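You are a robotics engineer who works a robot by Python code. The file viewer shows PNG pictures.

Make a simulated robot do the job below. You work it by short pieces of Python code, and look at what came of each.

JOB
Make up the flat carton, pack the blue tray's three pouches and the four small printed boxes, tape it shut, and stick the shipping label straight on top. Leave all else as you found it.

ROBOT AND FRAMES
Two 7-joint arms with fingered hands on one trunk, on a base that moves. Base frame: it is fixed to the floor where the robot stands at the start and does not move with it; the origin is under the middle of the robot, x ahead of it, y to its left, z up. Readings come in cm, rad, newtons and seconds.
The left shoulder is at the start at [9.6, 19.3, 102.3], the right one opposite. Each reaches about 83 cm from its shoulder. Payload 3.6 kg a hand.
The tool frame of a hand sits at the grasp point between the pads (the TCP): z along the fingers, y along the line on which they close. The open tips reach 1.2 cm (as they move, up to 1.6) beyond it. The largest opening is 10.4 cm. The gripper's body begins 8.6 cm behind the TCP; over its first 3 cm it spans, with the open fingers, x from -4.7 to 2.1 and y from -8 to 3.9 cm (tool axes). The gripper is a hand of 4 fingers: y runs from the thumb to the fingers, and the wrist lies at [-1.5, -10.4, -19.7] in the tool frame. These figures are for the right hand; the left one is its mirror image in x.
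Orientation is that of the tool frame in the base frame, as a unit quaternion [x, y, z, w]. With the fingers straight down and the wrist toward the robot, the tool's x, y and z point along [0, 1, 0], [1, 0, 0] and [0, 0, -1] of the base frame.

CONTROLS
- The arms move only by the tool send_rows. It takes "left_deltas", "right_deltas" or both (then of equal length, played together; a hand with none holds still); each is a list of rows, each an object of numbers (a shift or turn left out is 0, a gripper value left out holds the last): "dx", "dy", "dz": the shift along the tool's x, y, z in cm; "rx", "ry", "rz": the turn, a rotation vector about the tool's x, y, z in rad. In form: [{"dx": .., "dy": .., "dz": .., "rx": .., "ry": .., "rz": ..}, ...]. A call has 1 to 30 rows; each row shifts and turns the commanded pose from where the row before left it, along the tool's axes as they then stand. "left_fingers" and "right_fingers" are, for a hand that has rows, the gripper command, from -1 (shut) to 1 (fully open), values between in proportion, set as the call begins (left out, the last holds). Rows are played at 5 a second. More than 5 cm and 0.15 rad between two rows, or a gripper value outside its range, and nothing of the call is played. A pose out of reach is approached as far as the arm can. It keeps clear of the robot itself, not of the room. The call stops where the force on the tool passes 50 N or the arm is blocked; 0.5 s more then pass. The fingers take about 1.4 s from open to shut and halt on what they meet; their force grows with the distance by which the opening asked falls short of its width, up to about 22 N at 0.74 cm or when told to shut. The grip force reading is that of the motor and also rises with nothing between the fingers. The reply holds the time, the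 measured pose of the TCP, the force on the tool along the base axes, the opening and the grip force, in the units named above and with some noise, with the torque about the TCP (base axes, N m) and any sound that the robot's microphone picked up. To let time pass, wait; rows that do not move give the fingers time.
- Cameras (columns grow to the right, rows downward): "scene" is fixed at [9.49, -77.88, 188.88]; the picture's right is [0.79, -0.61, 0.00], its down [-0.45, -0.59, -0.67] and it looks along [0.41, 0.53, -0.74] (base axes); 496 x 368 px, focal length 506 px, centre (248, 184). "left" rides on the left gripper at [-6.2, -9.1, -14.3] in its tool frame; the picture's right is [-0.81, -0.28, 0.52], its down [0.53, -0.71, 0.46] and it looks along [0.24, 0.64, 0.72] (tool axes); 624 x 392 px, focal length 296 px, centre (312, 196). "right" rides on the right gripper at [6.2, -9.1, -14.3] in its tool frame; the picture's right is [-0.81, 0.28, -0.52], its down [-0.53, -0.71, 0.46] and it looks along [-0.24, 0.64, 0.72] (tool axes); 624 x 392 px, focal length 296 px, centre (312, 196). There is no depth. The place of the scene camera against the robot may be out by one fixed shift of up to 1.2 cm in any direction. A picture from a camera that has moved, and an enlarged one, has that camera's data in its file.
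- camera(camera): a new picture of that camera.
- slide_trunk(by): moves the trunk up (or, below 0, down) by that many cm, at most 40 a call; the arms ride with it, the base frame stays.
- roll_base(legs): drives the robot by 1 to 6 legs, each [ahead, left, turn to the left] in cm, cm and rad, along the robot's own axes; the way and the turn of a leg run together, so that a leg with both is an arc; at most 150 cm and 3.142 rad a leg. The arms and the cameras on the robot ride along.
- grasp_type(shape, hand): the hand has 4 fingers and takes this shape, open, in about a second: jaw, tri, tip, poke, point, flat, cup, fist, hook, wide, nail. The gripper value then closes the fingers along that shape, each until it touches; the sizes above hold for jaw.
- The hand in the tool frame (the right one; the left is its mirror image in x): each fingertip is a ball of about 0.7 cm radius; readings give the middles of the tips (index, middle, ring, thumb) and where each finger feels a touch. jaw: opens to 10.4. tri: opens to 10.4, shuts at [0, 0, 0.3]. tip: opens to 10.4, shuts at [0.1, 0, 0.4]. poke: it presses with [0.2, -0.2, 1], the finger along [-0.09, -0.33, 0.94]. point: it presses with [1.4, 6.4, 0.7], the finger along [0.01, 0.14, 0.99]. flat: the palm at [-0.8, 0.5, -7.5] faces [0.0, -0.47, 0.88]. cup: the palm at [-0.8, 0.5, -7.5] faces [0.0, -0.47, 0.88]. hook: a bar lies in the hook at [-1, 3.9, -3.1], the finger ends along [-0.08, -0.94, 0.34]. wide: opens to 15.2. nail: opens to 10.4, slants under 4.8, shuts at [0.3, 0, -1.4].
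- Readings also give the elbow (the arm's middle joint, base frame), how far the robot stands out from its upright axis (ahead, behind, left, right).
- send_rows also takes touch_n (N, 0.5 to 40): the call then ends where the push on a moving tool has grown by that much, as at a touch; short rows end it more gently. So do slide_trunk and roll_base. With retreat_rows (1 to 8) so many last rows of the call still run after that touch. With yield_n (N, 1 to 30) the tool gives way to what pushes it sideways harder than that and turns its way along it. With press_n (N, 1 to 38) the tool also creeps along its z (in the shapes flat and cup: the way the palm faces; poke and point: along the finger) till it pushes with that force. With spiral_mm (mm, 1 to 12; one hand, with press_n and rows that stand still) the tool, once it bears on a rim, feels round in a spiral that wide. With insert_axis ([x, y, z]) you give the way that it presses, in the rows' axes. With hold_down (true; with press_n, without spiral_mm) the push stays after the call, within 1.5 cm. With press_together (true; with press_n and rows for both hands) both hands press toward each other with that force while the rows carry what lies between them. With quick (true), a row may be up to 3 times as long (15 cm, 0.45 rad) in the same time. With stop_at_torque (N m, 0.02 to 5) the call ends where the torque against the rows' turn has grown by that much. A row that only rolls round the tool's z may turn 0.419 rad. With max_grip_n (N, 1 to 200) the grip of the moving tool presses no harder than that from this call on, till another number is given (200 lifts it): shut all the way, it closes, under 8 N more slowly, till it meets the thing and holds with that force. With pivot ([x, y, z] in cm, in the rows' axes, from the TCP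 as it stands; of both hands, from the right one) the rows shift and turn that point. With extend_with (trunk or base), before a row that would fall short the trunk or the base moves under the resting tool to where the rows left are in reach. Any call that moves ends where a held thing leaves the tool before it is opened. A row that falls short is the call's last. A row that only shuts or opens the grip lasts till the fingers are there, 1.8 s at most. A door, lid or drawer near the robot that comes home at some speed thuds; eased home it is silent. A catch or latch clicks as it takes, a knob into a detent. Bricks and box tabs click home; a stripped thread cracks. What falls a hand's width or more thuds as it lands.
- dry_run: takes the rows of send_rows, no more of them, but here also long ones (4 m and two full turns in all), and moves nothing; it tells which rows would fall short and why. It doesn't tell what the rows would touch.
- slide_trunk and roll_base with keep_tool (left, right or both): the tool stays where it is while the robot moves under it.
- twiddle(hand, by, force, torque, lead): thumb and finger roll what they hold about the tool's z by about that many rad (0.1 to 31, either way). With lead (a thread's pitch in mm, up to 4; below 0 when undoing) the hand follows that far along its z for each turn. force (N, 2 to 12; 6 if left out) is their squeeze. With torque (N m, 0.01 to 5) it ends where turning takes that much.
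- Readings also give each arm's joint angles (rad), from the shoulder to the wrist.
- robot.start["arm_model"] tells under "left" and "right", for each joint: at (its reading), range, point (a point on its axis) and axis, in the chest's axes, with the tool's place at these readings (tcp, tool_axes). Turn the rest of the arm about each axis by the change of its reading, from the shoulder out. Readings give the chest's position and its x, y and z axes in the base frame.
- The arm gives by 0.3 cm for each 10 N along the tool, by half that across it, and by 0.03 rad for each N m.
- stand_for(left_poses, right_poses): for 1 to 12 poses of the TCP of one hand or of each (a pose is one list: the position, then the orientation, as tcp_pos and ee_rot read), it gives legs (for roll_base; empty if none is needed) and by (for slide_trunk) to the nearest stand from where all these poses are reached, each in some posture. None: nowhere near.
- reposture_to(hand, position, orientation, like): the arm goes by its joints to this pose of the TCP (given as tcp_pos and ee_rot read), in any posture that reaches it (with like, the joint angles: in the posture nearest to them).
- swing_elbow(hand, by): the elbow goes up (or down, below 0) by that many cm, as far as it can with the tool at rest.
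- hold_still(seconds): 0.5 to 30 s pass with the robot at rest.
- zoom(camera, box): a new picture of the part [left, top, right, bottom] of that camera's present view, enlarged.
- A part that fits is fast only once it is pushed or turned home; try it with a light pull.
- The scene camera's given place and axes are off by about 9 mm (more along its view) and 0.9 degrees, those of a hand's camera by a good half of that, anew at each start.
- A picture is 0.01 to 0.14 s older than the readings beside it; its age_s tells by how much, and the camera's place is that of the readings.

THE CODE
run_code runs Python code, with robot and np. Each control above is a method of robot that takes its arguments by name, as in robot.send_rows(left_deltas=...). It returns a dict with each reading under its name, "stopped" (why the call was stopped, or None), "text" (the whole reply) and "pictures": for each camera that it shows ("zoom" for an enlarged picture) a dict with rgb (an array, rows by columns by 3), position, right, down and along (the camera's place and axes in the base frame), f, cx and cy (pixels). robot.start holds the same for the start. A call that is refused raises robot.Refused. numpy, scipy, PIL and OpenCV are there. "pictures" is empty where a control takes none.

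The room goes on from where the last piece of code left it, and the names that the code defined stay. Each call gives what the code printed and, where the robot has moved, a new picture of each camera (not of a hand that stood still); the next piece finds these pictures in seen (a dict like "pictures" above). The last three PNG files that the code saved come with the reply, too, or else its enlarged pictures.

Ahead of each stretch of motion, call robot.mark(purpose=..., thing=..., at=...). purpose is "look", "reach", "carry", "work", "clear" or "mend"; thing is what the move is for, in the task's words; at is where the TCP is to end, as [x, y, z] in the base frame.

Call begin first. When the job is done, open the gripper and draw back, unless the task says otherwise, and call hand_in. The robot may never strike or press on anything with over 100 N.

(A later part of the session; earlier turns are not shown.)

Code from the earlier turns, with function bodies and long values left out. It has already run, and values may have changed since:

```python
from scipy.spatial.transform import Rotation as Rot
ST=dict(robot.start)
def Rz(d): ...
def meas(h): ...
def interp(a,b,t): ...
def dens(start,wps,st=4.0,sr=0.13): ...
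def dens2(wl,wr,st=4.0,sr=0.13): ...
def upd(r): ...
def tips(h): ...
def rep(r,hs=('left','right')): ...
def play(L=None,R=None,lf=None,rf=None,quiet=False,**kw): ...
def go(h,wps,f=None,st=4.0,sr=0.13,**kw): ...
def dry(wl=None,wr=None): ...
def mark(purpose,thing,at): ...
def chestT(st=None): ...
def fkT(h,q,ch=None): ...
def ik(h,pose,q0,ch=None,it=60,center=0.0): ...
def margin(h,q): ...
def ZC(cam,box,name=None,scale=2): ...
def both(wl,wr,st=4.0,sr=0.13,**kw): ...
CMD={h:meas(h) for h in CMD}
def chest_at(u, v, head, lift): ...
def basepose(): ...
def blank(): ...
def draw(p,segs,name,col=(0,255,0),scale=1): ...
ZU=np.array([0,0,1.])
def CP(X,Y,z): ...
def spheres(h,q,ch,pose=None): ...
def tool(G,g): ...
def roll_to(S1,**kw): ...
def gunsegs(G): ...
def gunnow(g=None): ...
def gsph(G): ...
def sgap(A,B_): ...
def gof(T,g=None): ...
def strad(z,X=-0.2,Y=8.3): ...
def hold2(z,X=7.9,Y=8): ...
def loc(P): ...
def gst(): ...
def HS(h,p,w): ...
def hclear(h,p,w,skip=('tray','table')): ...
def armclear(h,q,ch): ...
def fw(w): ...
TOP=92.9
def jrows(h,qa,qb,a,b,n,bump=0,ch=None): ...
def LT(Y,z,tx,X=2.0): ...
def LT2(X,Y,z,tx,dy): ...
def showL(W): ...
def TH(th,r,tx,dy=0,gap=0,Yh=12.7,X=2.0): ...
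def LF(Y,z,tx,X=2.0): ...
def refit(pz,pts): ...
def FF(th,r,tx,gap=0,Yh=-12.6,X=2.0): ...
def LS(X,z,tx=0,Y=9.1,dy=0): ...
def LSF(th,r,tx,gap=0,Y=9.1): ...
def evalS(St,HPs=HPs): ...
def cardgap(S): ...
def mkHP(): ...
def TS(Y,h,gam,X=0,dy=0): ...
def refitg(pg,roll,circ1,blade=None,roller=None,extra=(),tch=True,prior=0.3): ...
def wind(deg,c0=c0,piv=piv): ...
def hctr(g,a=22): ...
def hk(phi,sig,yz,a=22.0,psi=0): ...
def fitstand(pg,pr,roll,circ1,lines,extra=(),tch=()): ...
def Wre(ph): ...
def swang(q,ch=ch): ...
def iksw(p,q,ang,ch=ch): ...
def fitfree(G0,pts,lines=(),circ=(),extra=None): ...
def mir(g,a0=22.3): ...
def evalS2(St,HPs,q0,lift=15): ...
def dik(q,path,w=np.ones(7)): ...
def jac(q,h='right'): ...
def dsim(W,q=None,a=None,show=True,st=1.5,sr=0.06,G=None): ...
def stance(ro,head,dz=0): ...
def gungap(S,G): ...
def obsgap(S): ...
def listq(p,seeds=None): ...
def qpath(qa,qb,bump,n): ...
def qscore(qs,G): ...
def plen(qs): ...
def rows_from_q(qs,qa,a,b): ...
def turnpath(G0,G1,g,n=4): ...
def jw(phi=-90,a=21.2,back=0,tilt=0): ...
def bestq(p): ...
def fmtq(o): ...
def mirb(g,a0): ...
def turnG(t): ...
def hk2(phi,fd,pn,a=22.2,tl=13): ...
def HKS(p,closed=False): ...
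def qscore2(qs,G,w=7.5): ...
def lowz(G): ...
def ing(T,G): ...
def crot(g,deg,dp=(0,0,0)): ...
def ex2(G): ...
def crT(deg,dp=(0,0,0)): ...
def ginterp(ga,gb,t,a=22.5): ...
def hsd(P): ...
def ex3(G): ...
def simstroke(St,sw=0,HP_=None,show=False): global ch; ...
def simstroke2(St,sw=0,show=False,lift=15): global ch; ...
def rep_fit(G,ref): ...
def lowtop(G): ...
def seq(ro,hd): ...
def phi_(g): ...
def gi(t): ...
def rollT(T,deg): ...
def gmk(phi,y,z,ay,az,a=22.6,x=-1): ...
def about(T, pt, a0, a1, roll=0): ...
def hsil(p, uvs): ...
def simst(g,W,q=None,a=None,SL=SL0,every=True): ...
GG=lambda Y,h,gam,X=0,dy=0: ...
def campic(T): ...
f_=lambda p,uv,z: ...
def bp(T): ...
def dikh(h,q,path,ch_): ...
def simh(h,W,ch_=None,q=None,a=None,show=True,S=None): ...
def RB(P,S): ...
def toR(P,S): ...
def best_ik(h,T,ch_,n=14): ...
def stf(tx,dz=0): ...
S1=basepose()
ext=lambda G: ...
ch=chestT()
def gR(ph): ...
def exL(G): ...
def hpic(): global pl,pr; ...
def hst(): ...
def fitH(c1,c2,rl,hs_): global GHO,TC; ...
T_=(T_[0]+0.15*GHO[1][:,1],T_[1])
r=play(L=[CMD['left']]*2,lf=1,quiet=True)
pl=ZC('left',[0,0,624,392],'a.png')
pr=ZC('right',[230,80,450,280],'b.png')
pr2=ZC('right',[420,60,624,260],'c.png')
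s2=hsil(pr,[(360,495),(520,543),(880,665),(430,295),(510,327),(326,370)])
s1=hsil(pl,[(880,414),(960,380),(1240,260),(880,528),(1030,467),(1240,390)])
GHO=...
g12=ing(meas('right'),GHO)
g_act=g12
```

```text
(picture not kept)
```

```python
Lc=CMD['left'];LW1=(Lc[0]+9*GHO[1][:,2]+[0,0,1],Lc[1])
qL,_,_=simh('left',[LW1],S=S1)
chU=chest_at(*S1,15)
LW1u=(LW1[0]+[0,0,40],LW1[1]);Ru=(CMD['right'][0]+[0,0,40],CMD['right'][1])
def rise(h,q,T):
    for t in np.linspace(0,1,11)[1:]:
        c=(ch[0]*(1-t)+chU[0]*t,interp(ch,chU,t)[1]);q=dikh(h,q,[(T[0]+[0,0,40*t],T[1])],c)[-1]
    return q
qLu=rise('left',qL,LW1);qRu=rise('right',np.array(ST['right_joint angles']),CMD['right']);print(qLu.round(2),qRu.round(2))
def xf(T,Sa,Sb): return (RB(toR(T[0],Sa),Sb),Rz(Sb[2]-Sa[2])@T[1])
STP=(6.0,-11,26.8);chS=chest_at(*STP,15)
Lrdy=strad(104.5,3,8.3);Grdy=GG(-10,8,100,-12);Rrdy=tool(Grdy,g12)
print(toR(Lrdy[0],STP),toR(Rrdy[0],STP))
La,Ra=xf(LW1u,S1,STP),xf(Ru,S1,STP)
Lmid=interp(La,Lrdy,0.5);Lmid=(Lmid[0]+Rz(STP[2])@[3,5,0],Lmid[1])
q1,_,_=simh('left',[Lmid,Lrdy,strad(94.1),strad(99),hold2(98,7.8,9),hold2(93.6,7.8,9)],chS,qLu,La)
chsave=ch;ch=chS
q2,a2=simst(g12,[Grdy,GG(-15.6,3,106),GG(-15.4,-4.8,110),GG(-14.25,-4.8,110),GG(-14.25,-0.8,108),GG(-14.0,0.6,95),GG(-12.5,1.2,82),GG(-8,1.2,76),GG(-3,1.2,74)],qRu,Ra)
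SL2=np.r_[spheres('left',q1,chS),HS('left',hold2(93.6,7.8,9),0)]
simst(g12,[GG(4,1.2,64),GG(12,1.2,45),GG(14.2,0,36),GG(14.2,-5,32),GG(14.2,-5,52)],q2,a2,SL2)
ch=chsave
```

```text
left [105. -73.  40.] [ 2.   0.9 -2.3  1.5  0.7  0.8  2.2] e0.0 m0.23 (22.0, 'table') elb [35. 43. 69.]
[ 1.78  0.72 -2.4   1.2   0.8   0.96  2.39] [ 0.55  0.21 -0.37  1.71  1.89 -0.61  0.65]
[ 53.07   7.82 104.5 ] [ 63.42 -16.11 125.54]
   left [48. 27. 92.] [ 1.9  0.3 -2.4  0.3  0.3  1.8  2. ] e0.0 m0.14 (1.4, 'table') elb [ 26.  30. 110.]
   left [ 50.  20. 104.] [ 2.6  0.3 -2.4  1.2 -0.1  1.4  1.3] e0.0 m0.10 (9.5, 'wall') elb [ 24.  29. 131.]
   left [49. 17. 94.] [ 2.5  0.3 -2.5  1.3 -0.2  1.1  1.3] e0.0 m0.11 (16.0, 'carton') elb [ 26.  29. 127.]
   left [49. 17. 99.] [ 2.6  0.3 -2.4  1.3 -0.2  1.2  1.3] e0.0 m0.12 (17.3, 'carton') elb [ 25.  29. 130.]
   left [ 49.  23. 100.] [ 2.5  0.5 -2.6  1.2  0.2  1.2  2.3] e0.0 m0.01 (16.0, 'wall') elb [ 21.  34. 126.]
   left [49. 23. 96.] [ 2.4  0.5 -2.5  1.1  0.2  1.1  2.2] e0.0 m0.01 (16.0, 'wall') elb [ 22.  34. 123.]
[-12. -10.   8.] gam 100 [ 1.3  0.7 -0.2  1.8  1.1 -0.8  1.9] e0.0 m0.51 (-3.2, 'label') gun (-7.4, 'carton') L -1.5 elb [ 48. -32. 101.]
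[ -0.  -15.6   3. ] gam 106 [ 1.5  0.4 -0.4  1.2  1.3 -0.6  1.5] e0.0 m0.72 (10.8, 'label') gun (2.6, 'carton') L 13.5 elb [ 50. -22. 104.]
[ -0.  -15.4  -4.8] gam 110 [ 1.4  0.3 -0.3  1.   1.5 -0.6  1.2] e0.0 m0.72 (8.4, 'label') gun (1.2, 'carton') L 17.7 elb [ 48. -21. 101.]
[ -0.   -14.25  -4.8 ] gam 110 [ 1.4  0.3 -0.3  1.1  1.4 -0.6  1.3] e0.0 m0.74 (7.7, 'label') gun (-0.0, 'carton') L 17.4 elb [ 48. -22. 101.]
[ -0.   -14.25  -0.8 ] gam 108 [ 1.5  0.4 -0.3  1.2  1.3 -0.6  1.5] e0.0 m0.75 (8.2, 'label') gun (-0.0, 'carton') L 16.5 elb [ 49. -22. 102.]
[  0.  -14.    0.6] gam 95 [ 1.4  0.4 -0.4  1.4  1.1 -0.6  1.6] e0.0 m0.78 (8.2, 'label') gun (-0.2, 'carton') L 16.2 elb [ 48. -24. 101.]
[ -0.  -12.5   1.2] gam 82 [ 1.3  0.4 -0.4  1.7  0.8 -0.6  1.6] e0.0 m0.78 (6.1, 'label') gun (-0.5, 'carton') L 14.5 elb [ 47. -24.  98.]
[ 0.  -8.   1.2] gam 76 [ 1.2  0.3 -0.4  1.9  0.6 -0.7  1.7] e0.0 m0.61 (3.6, 'label') gun (-0.2, 'carton') L 8.9 elb [ 44. -22.  95.]
[-0.  -3.   1.2] gam 74 [ 1.1  0.2 -0.4  2.   0.4 -0.8  1.7] e0.0 m0.47 (2.7, 'label') gun (-0.2, 'carton') L 3.7 elb [ 41. -20.  93.]
[-0.   4.   1.2] gam 64 [ 1.   0.  -0.6  2.2  0.  -0.8  1.7] e0.0 m0.29 (2.6, 'label') gun (-0.2, 'carton') L 3.4 elb [ 36. -17.  90.]
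[ 0.  12.   1.2] gam 45 [ 0.8 -0.1 -1.   2.2 -0.5 -0.8  1.5] e0.0 m0.25 (4.5, 'label') gun (-0.4, 'carton') L 1.5 elb [ 28. -15.  88.]
[ 0.  14.2  0. ] gam 36 [ 0.7 -0.1 -1.1  2.2 -0.7 -0.7  1.5] e0.0 m0.29 (7.2, 'table') gun (-0.8, 'carton') L 2.7 elb [ 25. -16.  87.]
[ 0.  14.2 -5. ] gam 32 [ 0.5 -0.1 -1.1  2.  -0.9 -0.4  1.6] e0.0 m0.31 (9.1, 'table') gun (-0.1, 'carton') L 3.9 elb [ 22. -20.  86.]
[ 0.  14.2 -5. ] gam 52 [ 0.6 -0.1 -1.   2.2 -0.6 -0.6  1.7] e0.0 m0.33 (8.8, 'table') gun (-0.3, 'carton') L 3.1 elb [ 25. -18.  86.]
at 976 s; pictures: none, as the robot has not moved
```

```python
mark('clear','tape gun',LW1[0])
r=go('left',[LW1],st=3,quiet=True)
mark('mend','stand up with the tape gun',CMD['right'][0]+[0,0,40])
r=upd(robot.slide_trunk(by=40));rep(r)
for h in('left','right'):CMD[h]=meas(h)
ch=chestT();print(toR(ch[0],S1),r['trunk travel left (down, up)'],ST['right_fingertips'])
S1=basepose()
Grdy=GG(-9,5.5,100,-13);Rrdy=xf(tool(Grdy,g12),STP,S1);Lrdy=xf(strad(103,3,8.3),STP,S1)
m_=interp(CMD['right'],Rrdy,0.45);m_=(m_[0]+Rz(S1[2])@[0,-5,-3],m_[1])
simh('right',[m_,Rrdy],S=S1);dry(None,[m_,Rrdy])
SLc=np.r_[spheres('left',np.array(ST['left_joint angles']),ch),HS('left',meas('left'),15)]
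print(min(sgap(np.r_[gsph(gof(p,g12)),HKS(p,True)],SLc) for p in dens(CMD['right'],[m_,Rrdy],2)))
for q0 in([2.05,0.55,-1.4,1.3,-1.05,1.6,1.95],[2.05,0.55,-1.4,1.3,2.1,-1.6,-1.2]):
    q,e,_=ik('left',Lrdy,np.array(q0),ch);print(q.round(2),e)
    qa=np.array(ST['left_joint angles']);print([toR(fkT('left',qa+(q-qa)*t,ch)[0],S1).round(0).tolist() for t in np.linspace(0,1,7)])
blank()
```

```text
t 982.5 stopped: None
  left p [105.12 -73.28  80.43] err [-0.06  0.19 40.16] 0.4deg F [ 0.76 -0.89 -0.3 ] M [-0.01 -0.    0.02] gap 15.15 grip 0.0 
      q [ 1.47  0.85 -1.8   1.19  0.24  0.84  2.68] elbow [ 73.44 -54.29 103.45]
  right p [106.12 -81.38  93.13] err [-0.05  0.1  39.75] 0.3deg F [ 0.79  0.74 -4.1 ] M [ 0.07 -0.08  0.04] gap 1.59 grip 22.3 
      q [ 0.52  0.12 -0.28  1.71  1.78 -0.7   0.69] elbow [  78.95 -119.02   85.78]
  > right_touch: [[0.65, 0.72, -2.97], [-0.85, 0.36, -3.13], [-2.58, 0.66, -3.54], [2.95, 0.58, -6.25]]
  > stops so far: 1
[  5.74   0.02 117.57] [-40.1, 13.6] [[0.6, 0.78, -2.61], [-1.0, -0.82, -4.04], [-2.6, -0.32, -3.79], [5.14, 4.77, -4.31]]
   right [116. -93. 104.] [ 0.6  0.5 -0.1  1.9  1.6 -0.6  1.2] e0.0 m0.55 (75.9, 'table') elb [ 15. -33.  89.]
   right [125. -97. 123.] [ 1.2  0.6 -0.1  1.9  1.1 -0.8  1.9] e0.0 m0.53 (88.3, 'table') elb [ 26. -37.  98.]
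every row is in reach
right fingertips at the last pose, as now bent (base frame): [[107.7, -119.6, 122.7], [105.4, -120.2, 121.4], [105.5, -119.5, 119.8], [112.2, -123.3, 125.2]]
7.3
[ 2.06  0.49 -1.35  1.19 -1.01  1.66  1.79] 8.673761646578114e-05
[[50.0, 13.0, 80.0], [50.0, 9.0, 86.0], [49.0, 7.0, 90.0], [49.0, 6.0, 93.0], [49.0, 6.0, 96.0], [51.0, 7.0, 99.0], [53.0, 8.0, 103.0]]
[ 2.06  0.49 -1.36  1.19  2.13 -1.66 -1.35] 7.637713044766542e-05
[[50.0, 13.0, 80.0], [63.0, 13.0, 83.0], [70.0, 15.0, 84.0], [71.0, 16.0, 85.0], [67.0, 14.0, 89.0], [60.0, 10.0, 95.0], [53.0, 8.0, 103.0]]
at 982 s; pictures: scene, right, left, x.png
```

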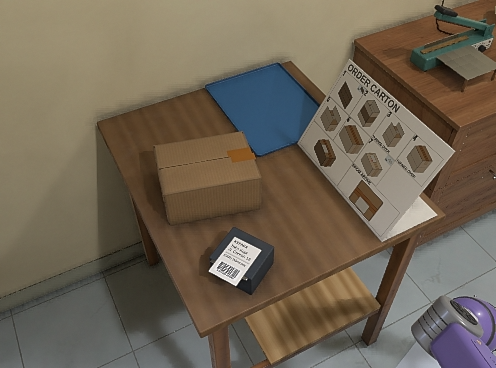

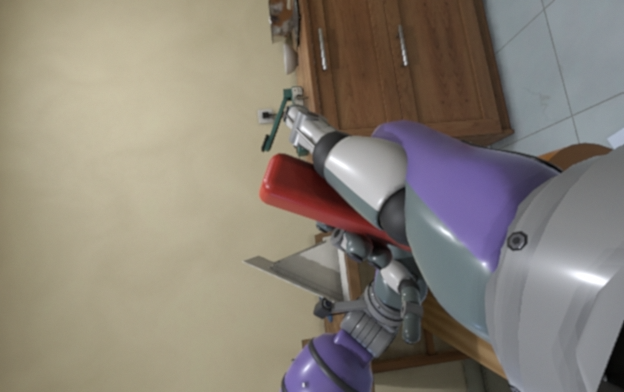

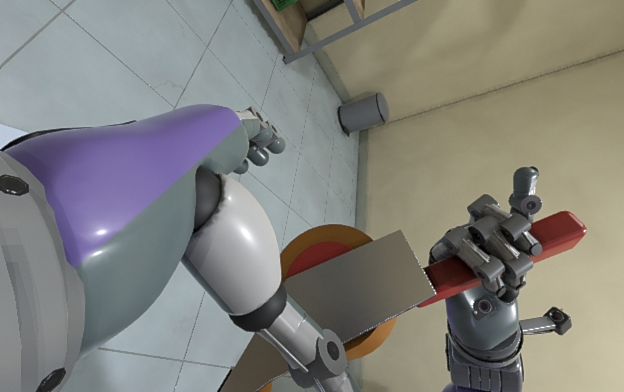

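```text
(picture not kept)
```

```python
Lm_=interp(CMD['left'],Lrdy,0.5);Lm_=(Lm_[0]+Rz(S1[2])@[0,4,0],Lm_[1])
q1,_,_=simh('left',[Lm_,Lrdy],S=S1)
simh('left',[strad(94.1),strad(99),hold2(98,7.8,9),hold2(93.6,7.8,9)],chS,q1,xf(Lrdy,S1,STP))
dry([Lm_,Lrdy],[m_,Rrdy])
Lp,Rp=dens2([Lm_,Lrdy],[m_,Rrdy],4,0.13)
print(min(sgap(np.r_[gsph(gof(p,g12)),HKS(p,True)],HS('left',l,15)) for p,l in zip(Rp,Lp)));blank()
```

```text
left [106. -71.  92.] [ 1.9  0.6 -1.8  0.8 -0.3  1.5  2.2] e0.0 m0.33 (24.6, 'table') elb [ 34.  35. 111.]
   left [109. -77. 103.] [ 2.3  0.5 -1.8  1.2 -0.7  1.5  1.7] e0.0 m0.47 (31.0, 'table') elb [ 36.  32. 122.]
   left [49. 17. 94.] [ 2.2  0.5 -1.8  1.3 -0.8  1.3  1.7] e0.0 m0.54 (16.0, 'carton') elb [ 24.  34. 119.]
   left [49. 17. 99.] [ 2.2  0.5 -1.8  1.3 -0.8  1.4  1.7] e0.0 m0.65 (17.3, 'carton') elb [ 23.  34. 121.]
   left [ 49.  23. 100.] [ 2.2  0.7 -1.9  1.2 -0.4  1.2  2.6] e0.0 m0.41 (16.0, 'wall') elb [ 19.  37. 119.]
   left [49. 23. 96.] [ 2.1  0.7 -1.9  1.1 -0.4  1.2  2.5] e0.0 m0.43 (16.0, 'wall') elb [ 19.  37. 117.]
every row is in reach
left fingertips at the last pose, as now bent (base frame): [[91.0, -101.6, 104.5], [92.5, -102.4, 104.4], [93.9, -103.1, 104.8], [98.2, -86.7, 104.7]]
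right fingertips at the last pose, as now bent (base frame): [[107.7, -119.6, 122.7], [105.4, -120.2, 121.4], [105.5, -119.5, 119.8], [112.2, -123.3, 125.2]]
7.3
at 982 s; pictures: scene, x.png
```

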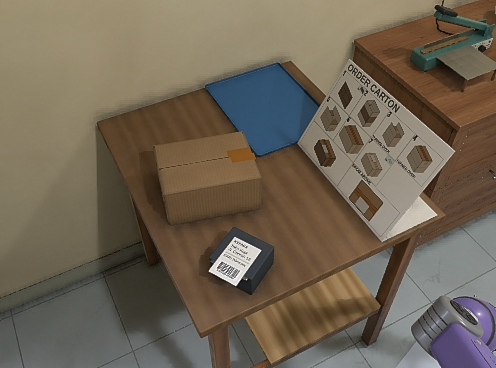

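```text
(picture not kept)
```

```python
mark('carry','tape gun back to the carton',tool(Grdy,g12)[0])
r=both([Lm_,Lrdy],[m_,Rrdy],lf=float(fw(6)),quiet=True);rep(r);print(ST['right_fingertips'],r['stands out'])
Sa=basepose();Sb=(9.5,-72,16)
def leg2(S0_,S1_):
    hm=(S0_[2]+S1_[2])/2;d=Rz(-hm)@np.array([S1_[0]-S0_[0],S1_[1]-S0_[1],0]);return [float(d[0]),float(d[1]),float(np.radians(S1_[2]-S0_[2]))]
Sc=(6.5,-24,24)
if not r['stopped']:
    r=upd(robot.roll_base(legs=[leg2(Sa,Sb),leg2(Sb,Sc)]));rep(r)
    for h in('left','right'):CMD[h]=meas(h)
    print(basepose());ch=chestT()
p1=ZC('scene',[150,95,290,205],'a.png');blank()
```

```text
t 987.3 stopped: None
  left p [109.4  -77.34 102.99] err [ 0.   -0.19 -0.01] 0.5deg F [-0.17  0.38  0.4 ] M [-0.02 -0.    0.02] gap 6.0 grip 0.0 
      q [ 2.29  0.48 -1.78  1.18 -0.71  1.5   1.65] elbow [ 85.33 -60.24 122.59]
  right p [125.36 -97.26 123.21] err [ 0.03 -0.07  0.17] 0.4deg F [ 0.62 -0.1  -3.3 ] M [0.2 0.  0. ] gap 1.59 grip 21.7 
      q [ 1.18  0.64 -0.13  1.91  1.11 -0.79  1.89] elbow [  97.39 -128.77   98.96]
  > right_touch: [[0.59, 0.67, -2.96], [-0.97, 0.43, -3.12], [-2.57, 0.64, -3.55], [3.01, 0.61, -6.35]]
  > left joints allow a turn about the tool's z of: [4.887, -1.222]
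  > right joints allow a turn about the tool's z of: [2.269, -6.109]
  > stops so far: 1
[[0.6, 0.78, -2.61], [-1.0, -0.82, -4.04], [-2.62, -0.37, -3.97], [5.14, 4.77, -4.31]] [66.6, 26.0, 38.5, 45.0]
t 996.0 stopped: None
  left p [ 49.47   5.43 103.06] err [-59.93  82.57   0.06] 6.4deg F [-0.12  0.08  0.1 ] M [-0.01 -0.01  0.01] gap 6.0 grip 0.1 
      q [ 2.29  0.48 -1.78  1.18 -0.71  1.5   1.65] elbow [ 23.63  19.63 122.53]
  right p [ 67.83 -12.64 123.21] err [-57.51  84.55   0.17] 6.7deg F [-0.26 -0.25 -5.  ] M [0.2  0.01 0.04] gap 1.56 grip 22.4 
      q [ 1.18  0.65 -0.13  1.91  1.11 -0.8   1.89] elbow [ 43.76 -47.12  99.26]
  > right_touch: [[0.61, 0.67, -3.01], [-0.88, 0.29, -3.11], [-2.6, 0.6, -3.48], [2.96, 0.63, -6.32]]
  > stops so far: 1
(np.float64(4.875421825074503), np.float64(-23.668383173076847), np.float64(25.012564689019147))
at 996 s; pictures: scene, right, left, a.png, x.png
```

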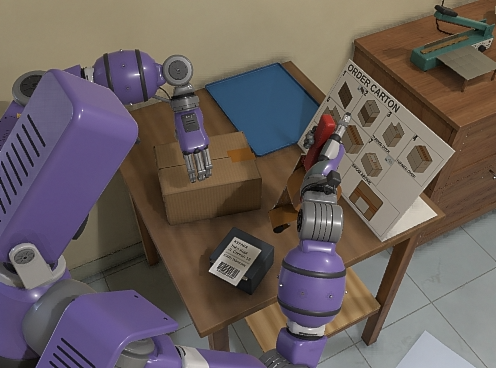

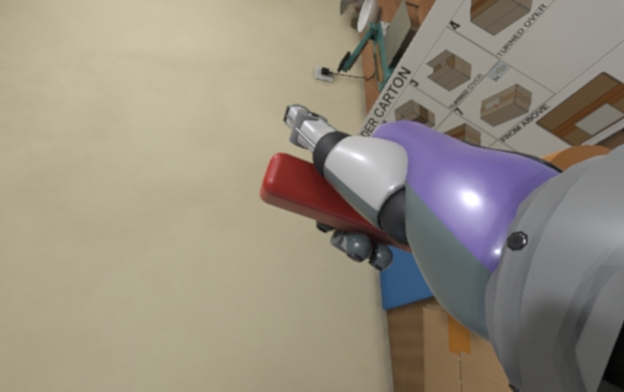

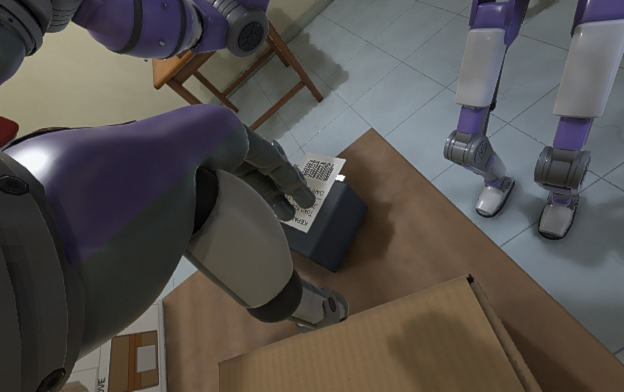

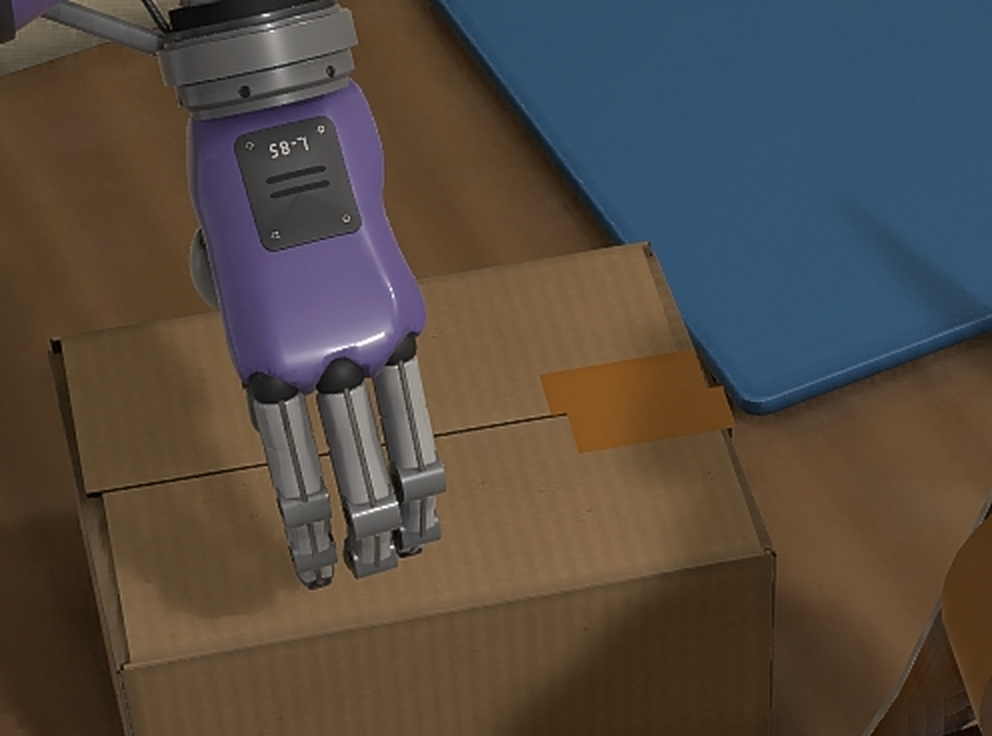

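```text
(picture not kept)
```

```python
Sn=basepose();qR=np.array(ST['right_joint angles']);qL=np.array(ST['left_joint angles'])
STK=[GG(-15.6,3,106),GG(-15.4,-4.8,110),GG(-14.25,-4.8,110),GG(-14.25,-0.8,108),GG(-14.0,0.6,95),GG(-12.5,1.2,84),GG(-8,1.2,78),GG(-3,1.2,76),GG(4,1.2,68),GG(12,1.2,50),GG(14.2,0,42),GG(14.2,-5,37),GG(14.2,-5,52)]
for St,lift in[((6,-11,26.8),15),((3,-11,26.8),15),((3,-8,22),15),((2,-5,15),15),((3,-14,30),15),((6,-11,26.8),20),((4,-8,22),20),((0,-8,22),15),((2,-2,10),15)]:
    c=chest_at(*St,lift);a=xf(CMD['right'],Sn,St);a=(a[0]+[0,0,lift-15],a[1])
    ps_=dens(a,[tool(G,g12) for G in STK],2,0.08);o=dikh('right',qR,ps_,c)
    e=max(np.linalg.norm(fkT('right',x,c)[0]-p[0]) for x,p in zip(o,ps_));Q=np.array(o)
    aL=xf(CMD['left'],Sn,St);pL=dens(aL,[strad(94.1),strad(99),hold2(93.6,7.8,9)],2,0.08);oL_=dikh('left',qL,pL,c)
    eL=max(np.linalg.norm(fkT('left',x,c)[0]-p[0]) for x,p in zip(oL_,pL))
    SL2=np.r_[spheres('left',oL_[-1],c),HS('left',pL[-1],0)]
    n2=len(ps_)*2//3
    print(St,lift,'e%.1f m%.2f'%(e,min(margin('right',x) for x in o)),'q4',Q[:,3].min().round(2),'q6',np.abs(Q[:,5]).min().round(2),min(armclear('right',x,c) for x in o),'LR',min(sgap(np.r_[spheres('right',x,c),HKS(p,True)],SL2) for x,p in zip(o[n2:],ps_[n2:])),'| L e%.1f m%.2f'%(eL,min(margin('left',x) for x in oL_)),oL_[-1][3].round(2))
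```

```text
(6, -11, 26.8) 15 e0.0 m0.25 q4 1.02 q6 0.49 (2.6, 'label') LR 5.1 | L e0.0 m0.49 1.14
(3, -11, 26.8) 15 e0.0 m0.28 q4 0.75 q6 0.44 (4.5, 'label') LR 5.2 | L e0.0 m0.50 0.95
(3, -8, 22) 15 e0.0 m0.24 q4 0.66 q6 0.43 (4.9, 'label') LR 6.8 | L e0.0 m0.44 1.19
(2, -5, 15) 15 e0.9 m0.21 q4 0.25 q6 0.4 (6.6, 'label') LR 6.8 | L e0.0 m0.37 1.37
(3, -14, 30) 15 e0.0 m0.25 q4 0.75 q6 0.43 (4.5, 'label') LR 1.1 | L e0.0 m0.46 0.64
(6, -11, 26.8) 20 e0.0 m0.24 q4 0.87 q6 0.17 (6.8, 'label') LR 5.8 | L e0.0 m0.58 1.02
(4, -8, 22) 20 e0.0 m0.29 q4 0.54 q6 0.19 (8.4, 'label') LR 6.8 | L e0.0 m0.53 1.13
(0, -8, 22) 15 e38.3 m0.00 q4 0.07 q6 0.37 (11.8, 'label') LR 6.6 | L e0.0 m0.45 1.0
(2, -2, 10) 15 e36.3 m0.00 q4 0.12 q6 0.33 (-2.1, 'carton') LR -3.1 | L e0.0 m0.30 1.53
at 996 s; pictures: none, as the robot has not moved
```

```python
STP=(3.8,-10,25.)
mark('carry','tape gun back to the carton',xf(CMD['right'],Sn,STP)[0])
r=roll_to(STP);ch=chestT()
W=[hold2(99,7.8,9),hold2(94.9,7.8,9)]
simh('left',W);d=dry(W,None)
print(min(sgap(np.r_[gsph(gunnow()),HKS(meas('right'),True)],HS('left',l,6)) for l in dens(CMD['left'],W)),[hclear('left',l,3,skip=())[0] for l in dens(CMD['left'],W)]);blank()
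```

```text
t 998.0 stopped: None
  left p [ 48.27  19.58 103.02] err [-1.2  14.16 -0.04] 0.0deg F [0.81 0.03 0.  ] M [0.03 0.01 0.01] gap 6.0 grip 0.0 
      q [ 2.29  0.48 -1.78  1.18 -0.71  1.5   1.65] elbow [ 22.74  34.13 122.51]
  right p [ 66.6    1.49 123.26] err [-1.22 14.12  0.05] 0.0deg F [ 0.48  0.18 -4.  ] M [ 0.17 -0.    0.02] gap 1.56 grip 22.0 
      q [ 1.18  0.65 -0.13  1.91  1.11 -0.8   1.89] elbow [ 42.64 -33.06  99.18]
  > right_touch: [[0.57, 0.72, -3.02], [-0.9, 0.35, -3.2], [-2.62, 0.69, -3.49], [2.93, 0.64, -6.29]]
  > stops so far: 1
base [ 3.4 -9.4 25. ]
   left [ 49.  23. 101.] [ 2.2  0.7 -1.9  1.1 -0.4  1.2  2.6] e0.0 m0.38 (15.9, 'wall') elb [ 18.  38. 119.]
   left [49. 23. 97.] [ 2.1  0.7 -1.9  1.1 -0.4  1.2  2.6] e0.0 m0.41 (15.9, 'wall') elb [ 19.  37. 117.]
every row is in reach
left fingertips at the last pose, as now bent (base frame): [[54.5, 12.1, 96.9], [55.3, 13.1, 95.7], [56.3, 14.2, 95.0], [49.0, 17.1, 96.8]]
16.2 [8.8, 8.5, 8.2, 7.8, 7.5, 7.1, 6.7, 6.3, 5.9, 5.5, 5.1, 3.1, 1.0]
at 998 s; pictures: scene, right, left, x.png
```

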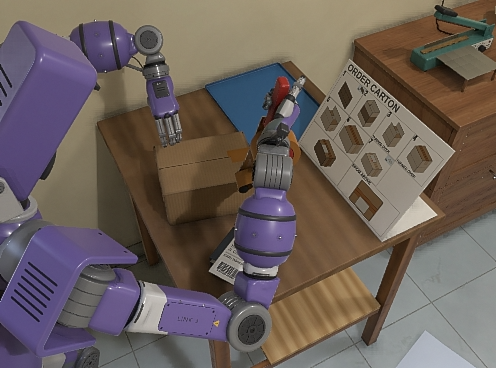

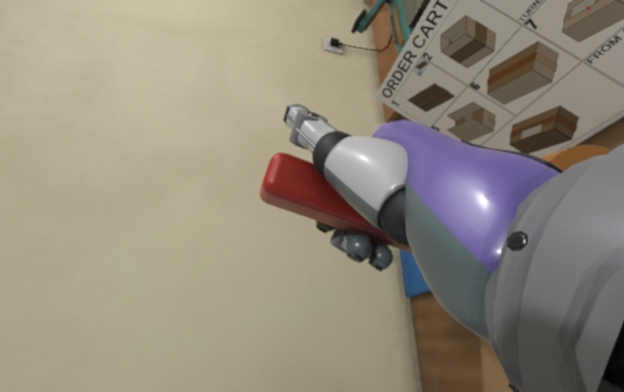

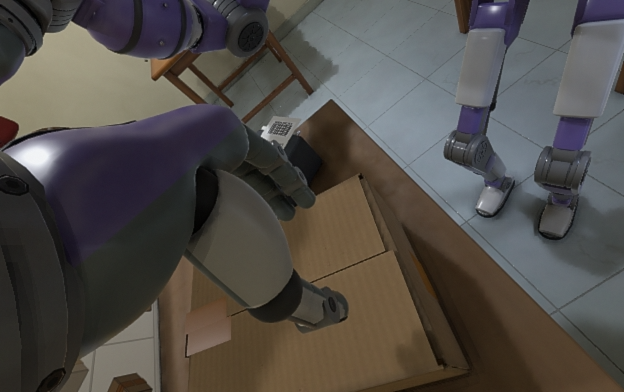

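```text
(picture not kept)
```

```python
Wr=[tool(GG(-13.5,5,103,-5),g12),tool(GG(-15.8,3,107),g12)]
simst(g12,[gof(w,g12) for w in Wr])
mark('reach','hold the carton beside the seam',hold2(93.6,7.8,9)[0])
r=both(W,Wr,lf=-1,st=3,sr=0.11,quiet=True);rep(r);print([loc(t) for t in tips('left')])
if not r['stopped']:
    mark('work','hold the carton down',hold2(93.6,7.8,9)[0])
    ax=[float(x) for x in CMD['left'][1].T@(-ZU)];w=hold2(93.6,7.8,9)
    r=play(L=[hold2(94.2,7.8,9),w,w,w,w,w],press_n=28,hold_down=True,insert_axis=ax,quiet=True);rep(r,['left']);print([loc(t) for t in tips('left')]);gst()
p1=ZC('scene',[200,30,340,190],'a.png');pr=ZC('right',[230,80,450,280],'b.png');draw(p1,gunsegs(gunnow()),'a.png');draw(pr,gunsegs(gunnow()),'b.png');blank()
```

```text
[ -5.  -13.5   5. ] gam 103 [ 1.5  0.4 -0.3  1.3  1.3 -0.7  1.5] e0.0 m0.66 (10.8, 'label') gun (3.7, 'carton') L 12.0 elb [ 47. -25. 103.]
[ -0.  -15.8   3. ] gam 107 [ 1.6  0.3 -0.3  0.9  1.4 -0.7  1.2] e0.0 m0.69 (11.3, 'label') gun (2.8, 'carton') L 15.7 elb [ 48. -19. 107.]
t 1001.7 stopped: None
  left p [48.9  23.43 96.89] err [-0.03  0.13  0.06] 0.4deg F [ 0.13 -0.18 -0.1 ] M [-0.    0.01 -0.03] gap 0.01 grip 21.8 
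      q [ 2.11  0.65 -1.9   1.1  -0.44  1.18  2.57] elbow [ 18.69  37.46 117.03]
  right p [ 81.23  12.7  119.62] err [-0.27  0.24 -0.07] 0.2deg F [-0.03  0.2  -4.7 ] M [ 0.18 -0.02  0.01] gap 1.57 grip 22.4 
      q [ 1.63  0.27 -0.27  0.9   1.41 -0.7   1.23] elbow [ 47.25 -18.8  106.21]
  > right_touch: [[0.55, 0.63, -2.94], [-0.92, 0.29, -3.11], [-2.63, 0.53, -3.52], [2.87, 0.58, -6.38]]
  > left joints allow a turn about the tool's z of: [0.524, -0.524]
  > right joints allow a turn about the tool's z of: [0.524, -0.524]
  > stops so far: 1
[array([ 5.3 ,  9.97, 97.05]), array([ 6.7 ,  9.86, 95.94]), array([ 8.12,  9.49, 94.99]), array([ 6.18, 10.37, 96.72])]
t 1003.2 stopped: None
  left p [49.26 23.18 95.18] err [0. 0. 0.] 0.0deg F [ 5.79 -7.84 27.  ] M [ 0.42 -0.18 -0.09] gap 0.01 grip 22.2 
      q [ 2.07  0.64 -1.89  1.07 -0.44  1.16  2.53] elbow [ 19.15  37.22 116.4 ]
  > left_mean force: [3.04, -6.94, 23.97]
  > left_still pressing with: 28
  > left_touch: [-, -, [2.92, -0.57, 0.29], -]
  > right_mean force: [0.07, 0.17, -4.1]
  > right_touch: [[0.61, 0.63, -3.04], [-0.87, 0.29, -3.09], [-2.56, 0.54, -3.38], [2.95, 0.64, -6.36]]
  > left joints allow a turn about the tool's z of: [0.524, -0.524]
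  > stops so far: 1
[array([ 5.16,  9.55, 95.34]), array([ 6.56,  9.42, 94.24]), array([ 8.22,  9.55, 93.69]), array([ 6.04,  9.95, 95.  ])]
roller [ -0.1  -15.6    2.83] gam 106.7 F [-0.47 -0.88 -4.  ] M [ 0.   -0.15 -0.01] | left F [-6.  -7.7 27. ]
at 1004 s; pictures: scene, right, left, a.png, b.png, x.png
```

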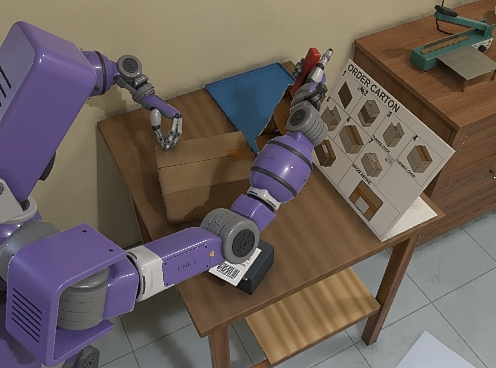

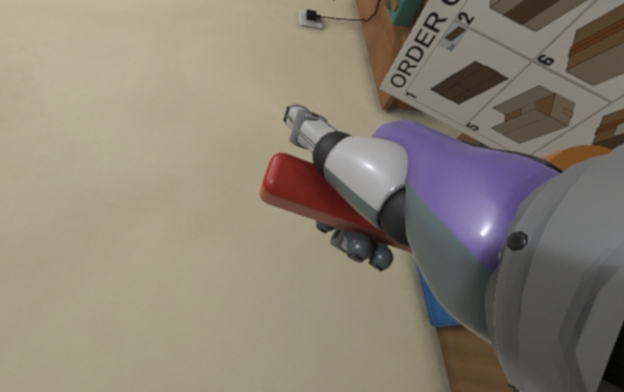

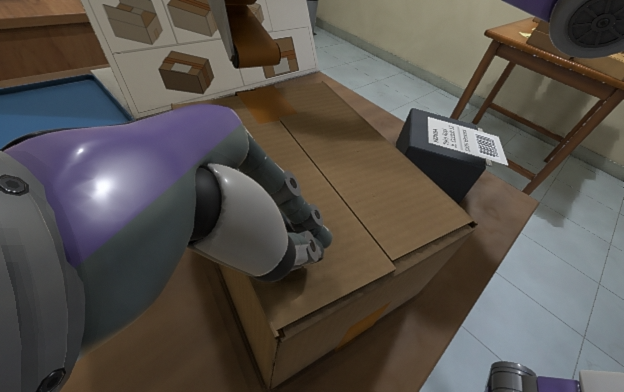

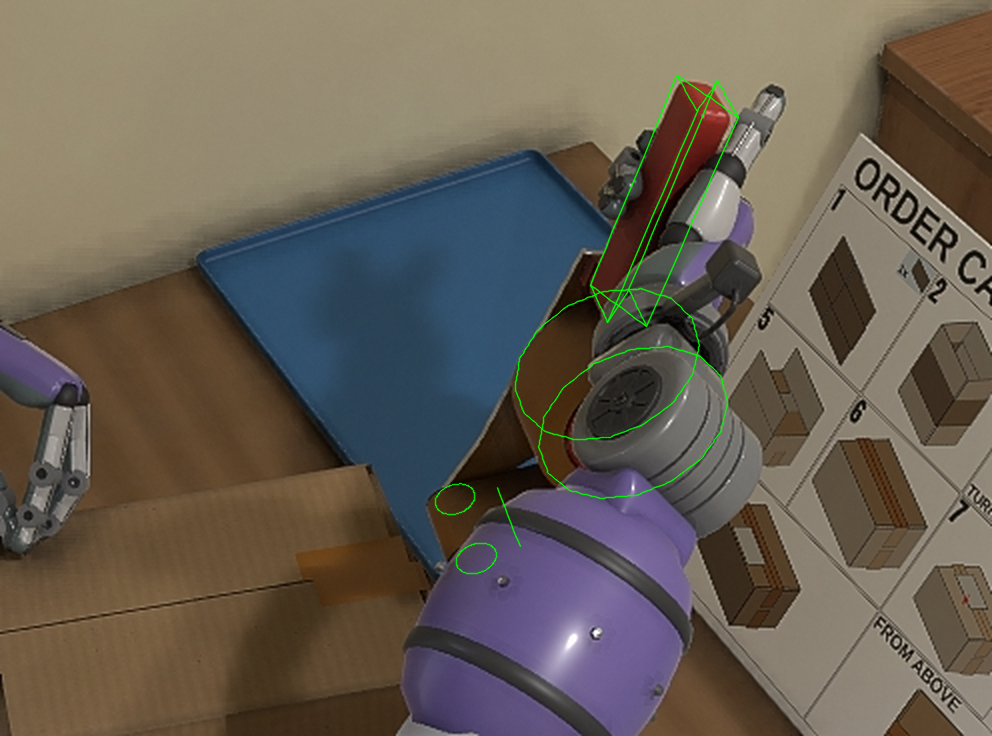

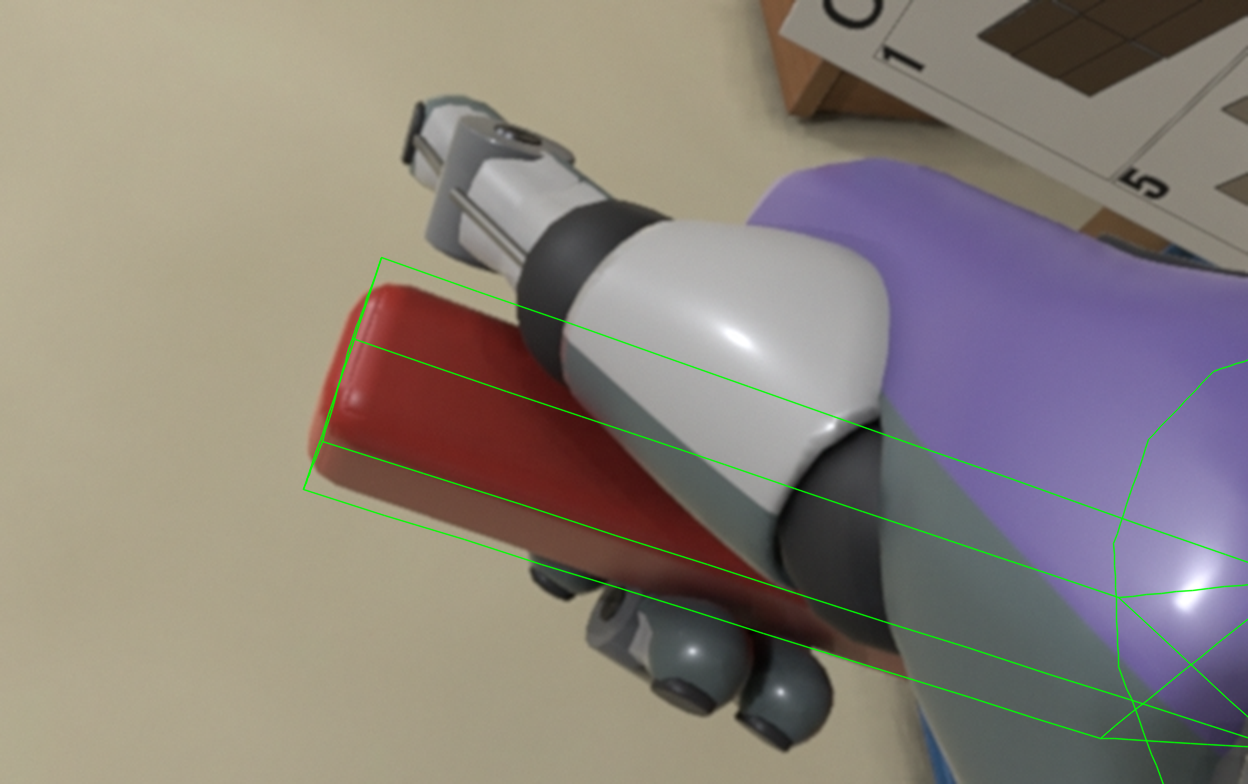

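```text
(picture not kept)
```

```python
def csegs():
    P=lambda X,Y,h=0:CP(X,Y,TOP+h)
    return [(P(0,-12.8),P(0,12.8)),(P(-9.05,-12.8),P(-9.05,12.8)),(P(-9.05,-13.05),P(9.05,-13.05)),(P(-9.05,12.8),P(9.05,12.8))]
pl=ZC('left',[170,0,360,140],'a.png');draw(pl,gunsegs(gunnow())+csegs(),'b.png')
pl2=ZC('left',[150,60,500,360],'c.png');draw(pl2,csegs(),'c.png')
```

```text
at 1004 s; pictures: a.png, b.png, c.png
```

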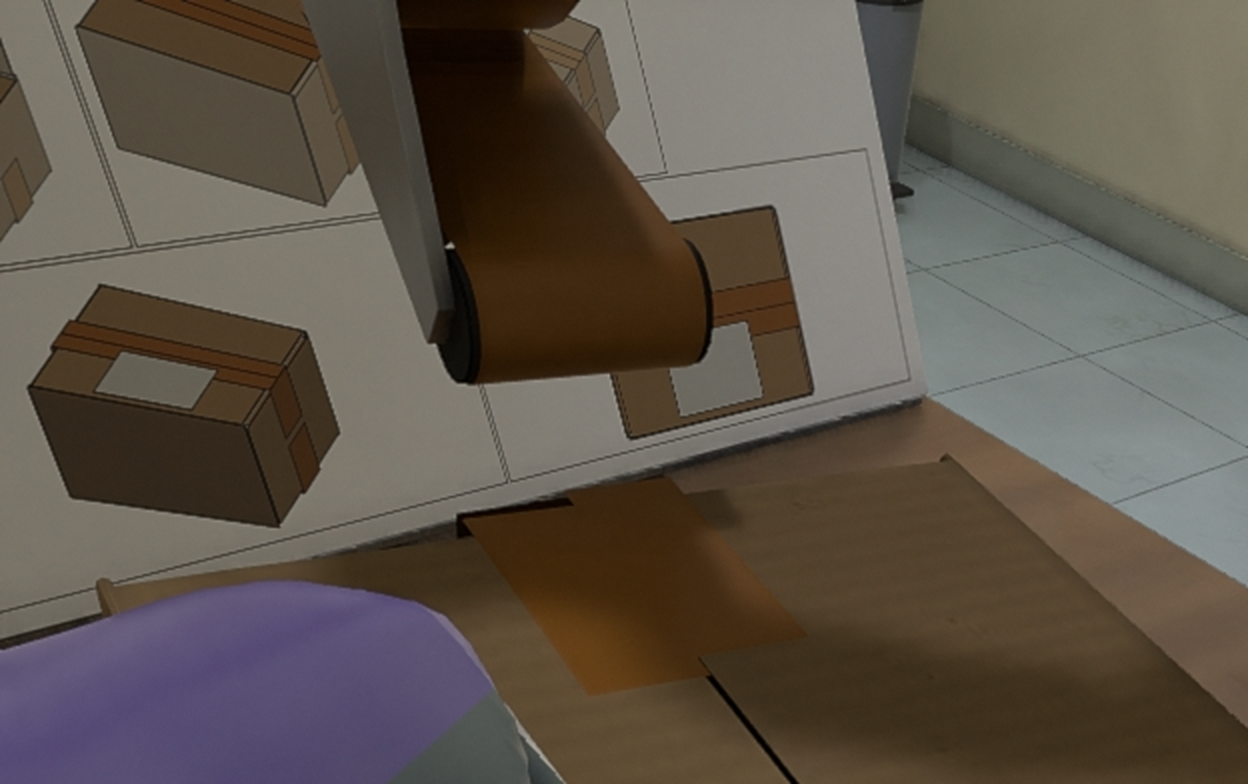

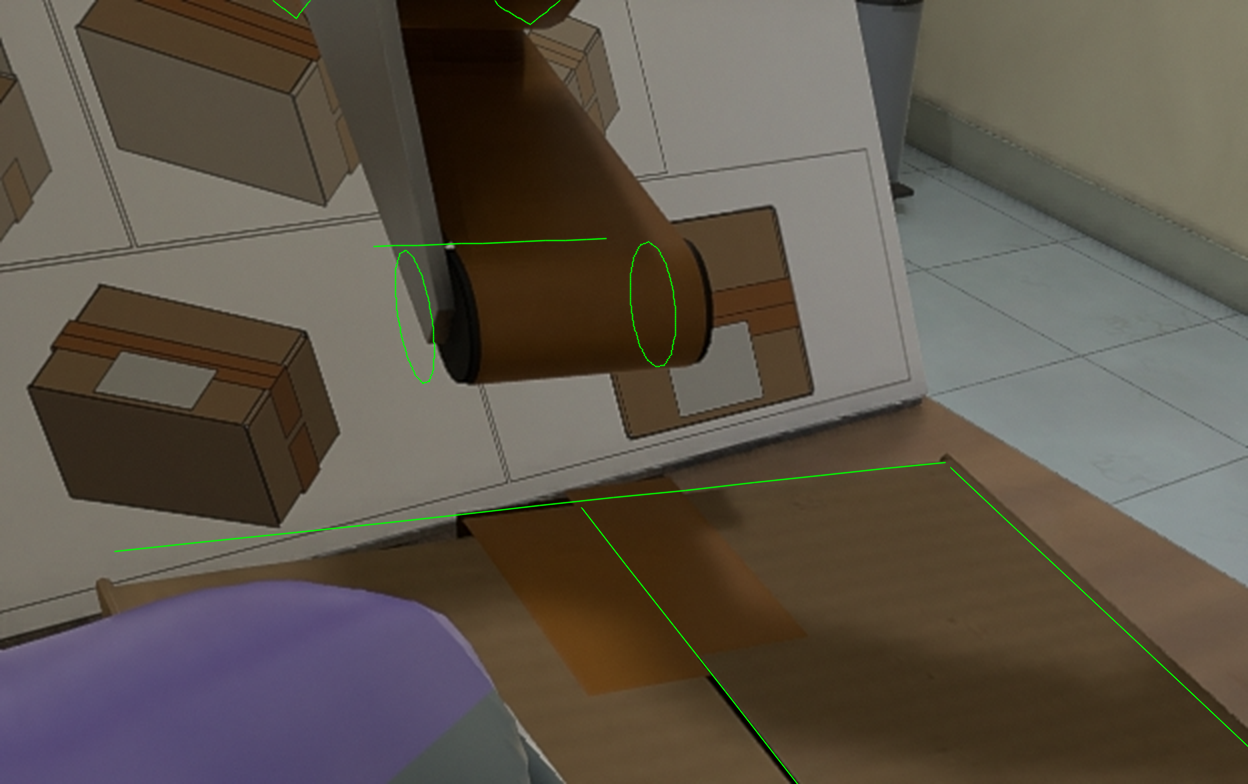

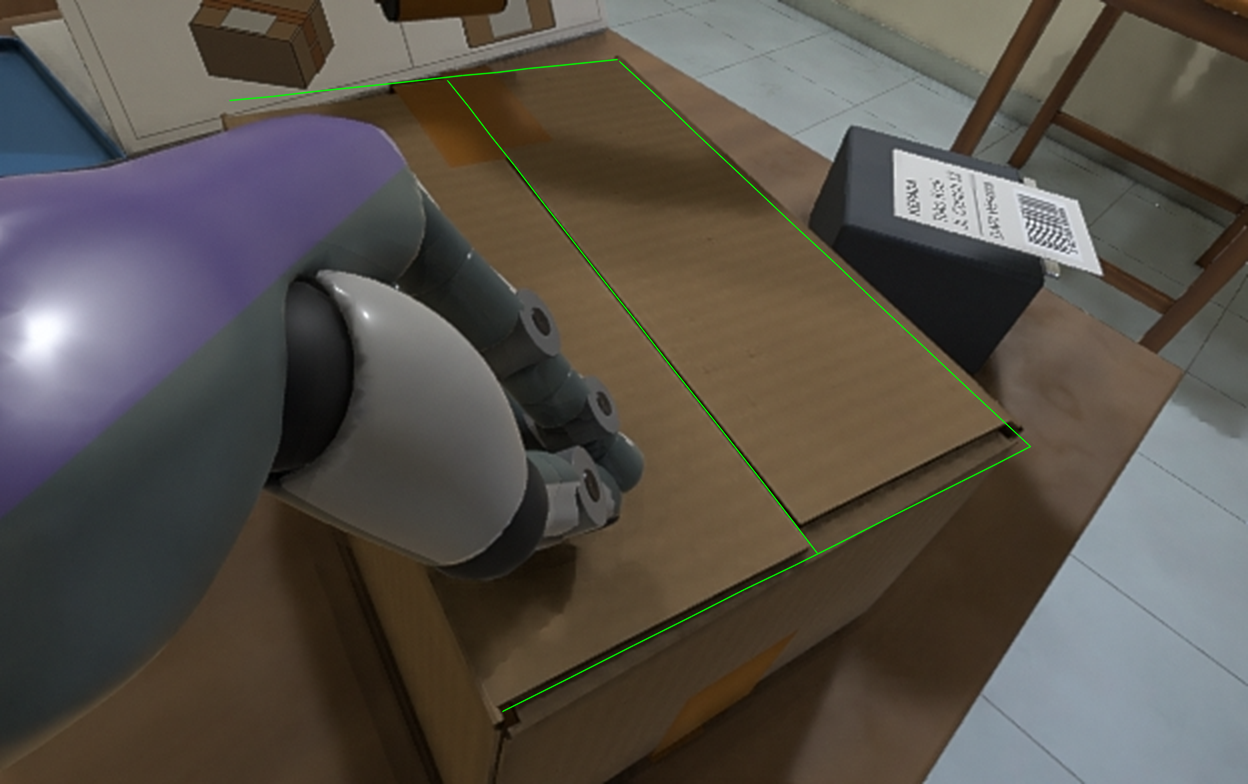

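```python
TC=[t for t in r['right_touch'] if t]
pr=ZC('right',[230,80,450,280],'b.png');pr2=ZC('right',[420,60,624,260],'c.png')
s2=hsil(pr,[(360,492),(520,541),(880,665),(430,293),(510,324),(327,370)])
def fitR(c1,c2,ref,extra=None):
    global g_act
    G=fitfree(gunnow(),[],[],[(pl,c1,(0,0,2.55,1.2)),(pl,c2,(0,0,-2.55,1.2))],lambda G:s2(G)+[0.3*x for x in ex3(G)]+(extra(G) if extra else [])+list(3*Rot.from_matrix(ing(meas('right'),G)[1]@ref[1].T).as_rotvec()))
    g_act=rep_fit(G,ref);return G
G=fitR([(451,250),(466,275),(474,320),(474,360),(466,382),(450,372),(440,348)],[(686,238),(702,255),(712,300),(710,345),(699,362)],g12)
g13=g_act;print(phi_(g13));draw(pl,gunsegs(G),'a.png');draw(pr,gunsegs(G),'b.png');draw(pr2,gunsegs(G),'c.png')
```

```text
res [ 0.02  0.07  0.02  0.    0.05  0.05  0.04  0.11  0.02  0.01  0.06  0.12 -0.   -0.06 -0.01  0.01 -0.01  0.3   0.03  0.12  0.14  0.1  -0.06  0.07 -0.07]
roller [ -0.68 -15.08   3.15] c axis [ 1.    0.03 -0.01] gam 108.0 g [25.18  1.18  4.23] [-1.87  0.9  -5.44] vs ref [-1.1  1.3 -1.3] [0.09 0.38 0.48 0.33]
23.937056242640033
at 1004 s; pictures: a.png, b.png, c.png
```

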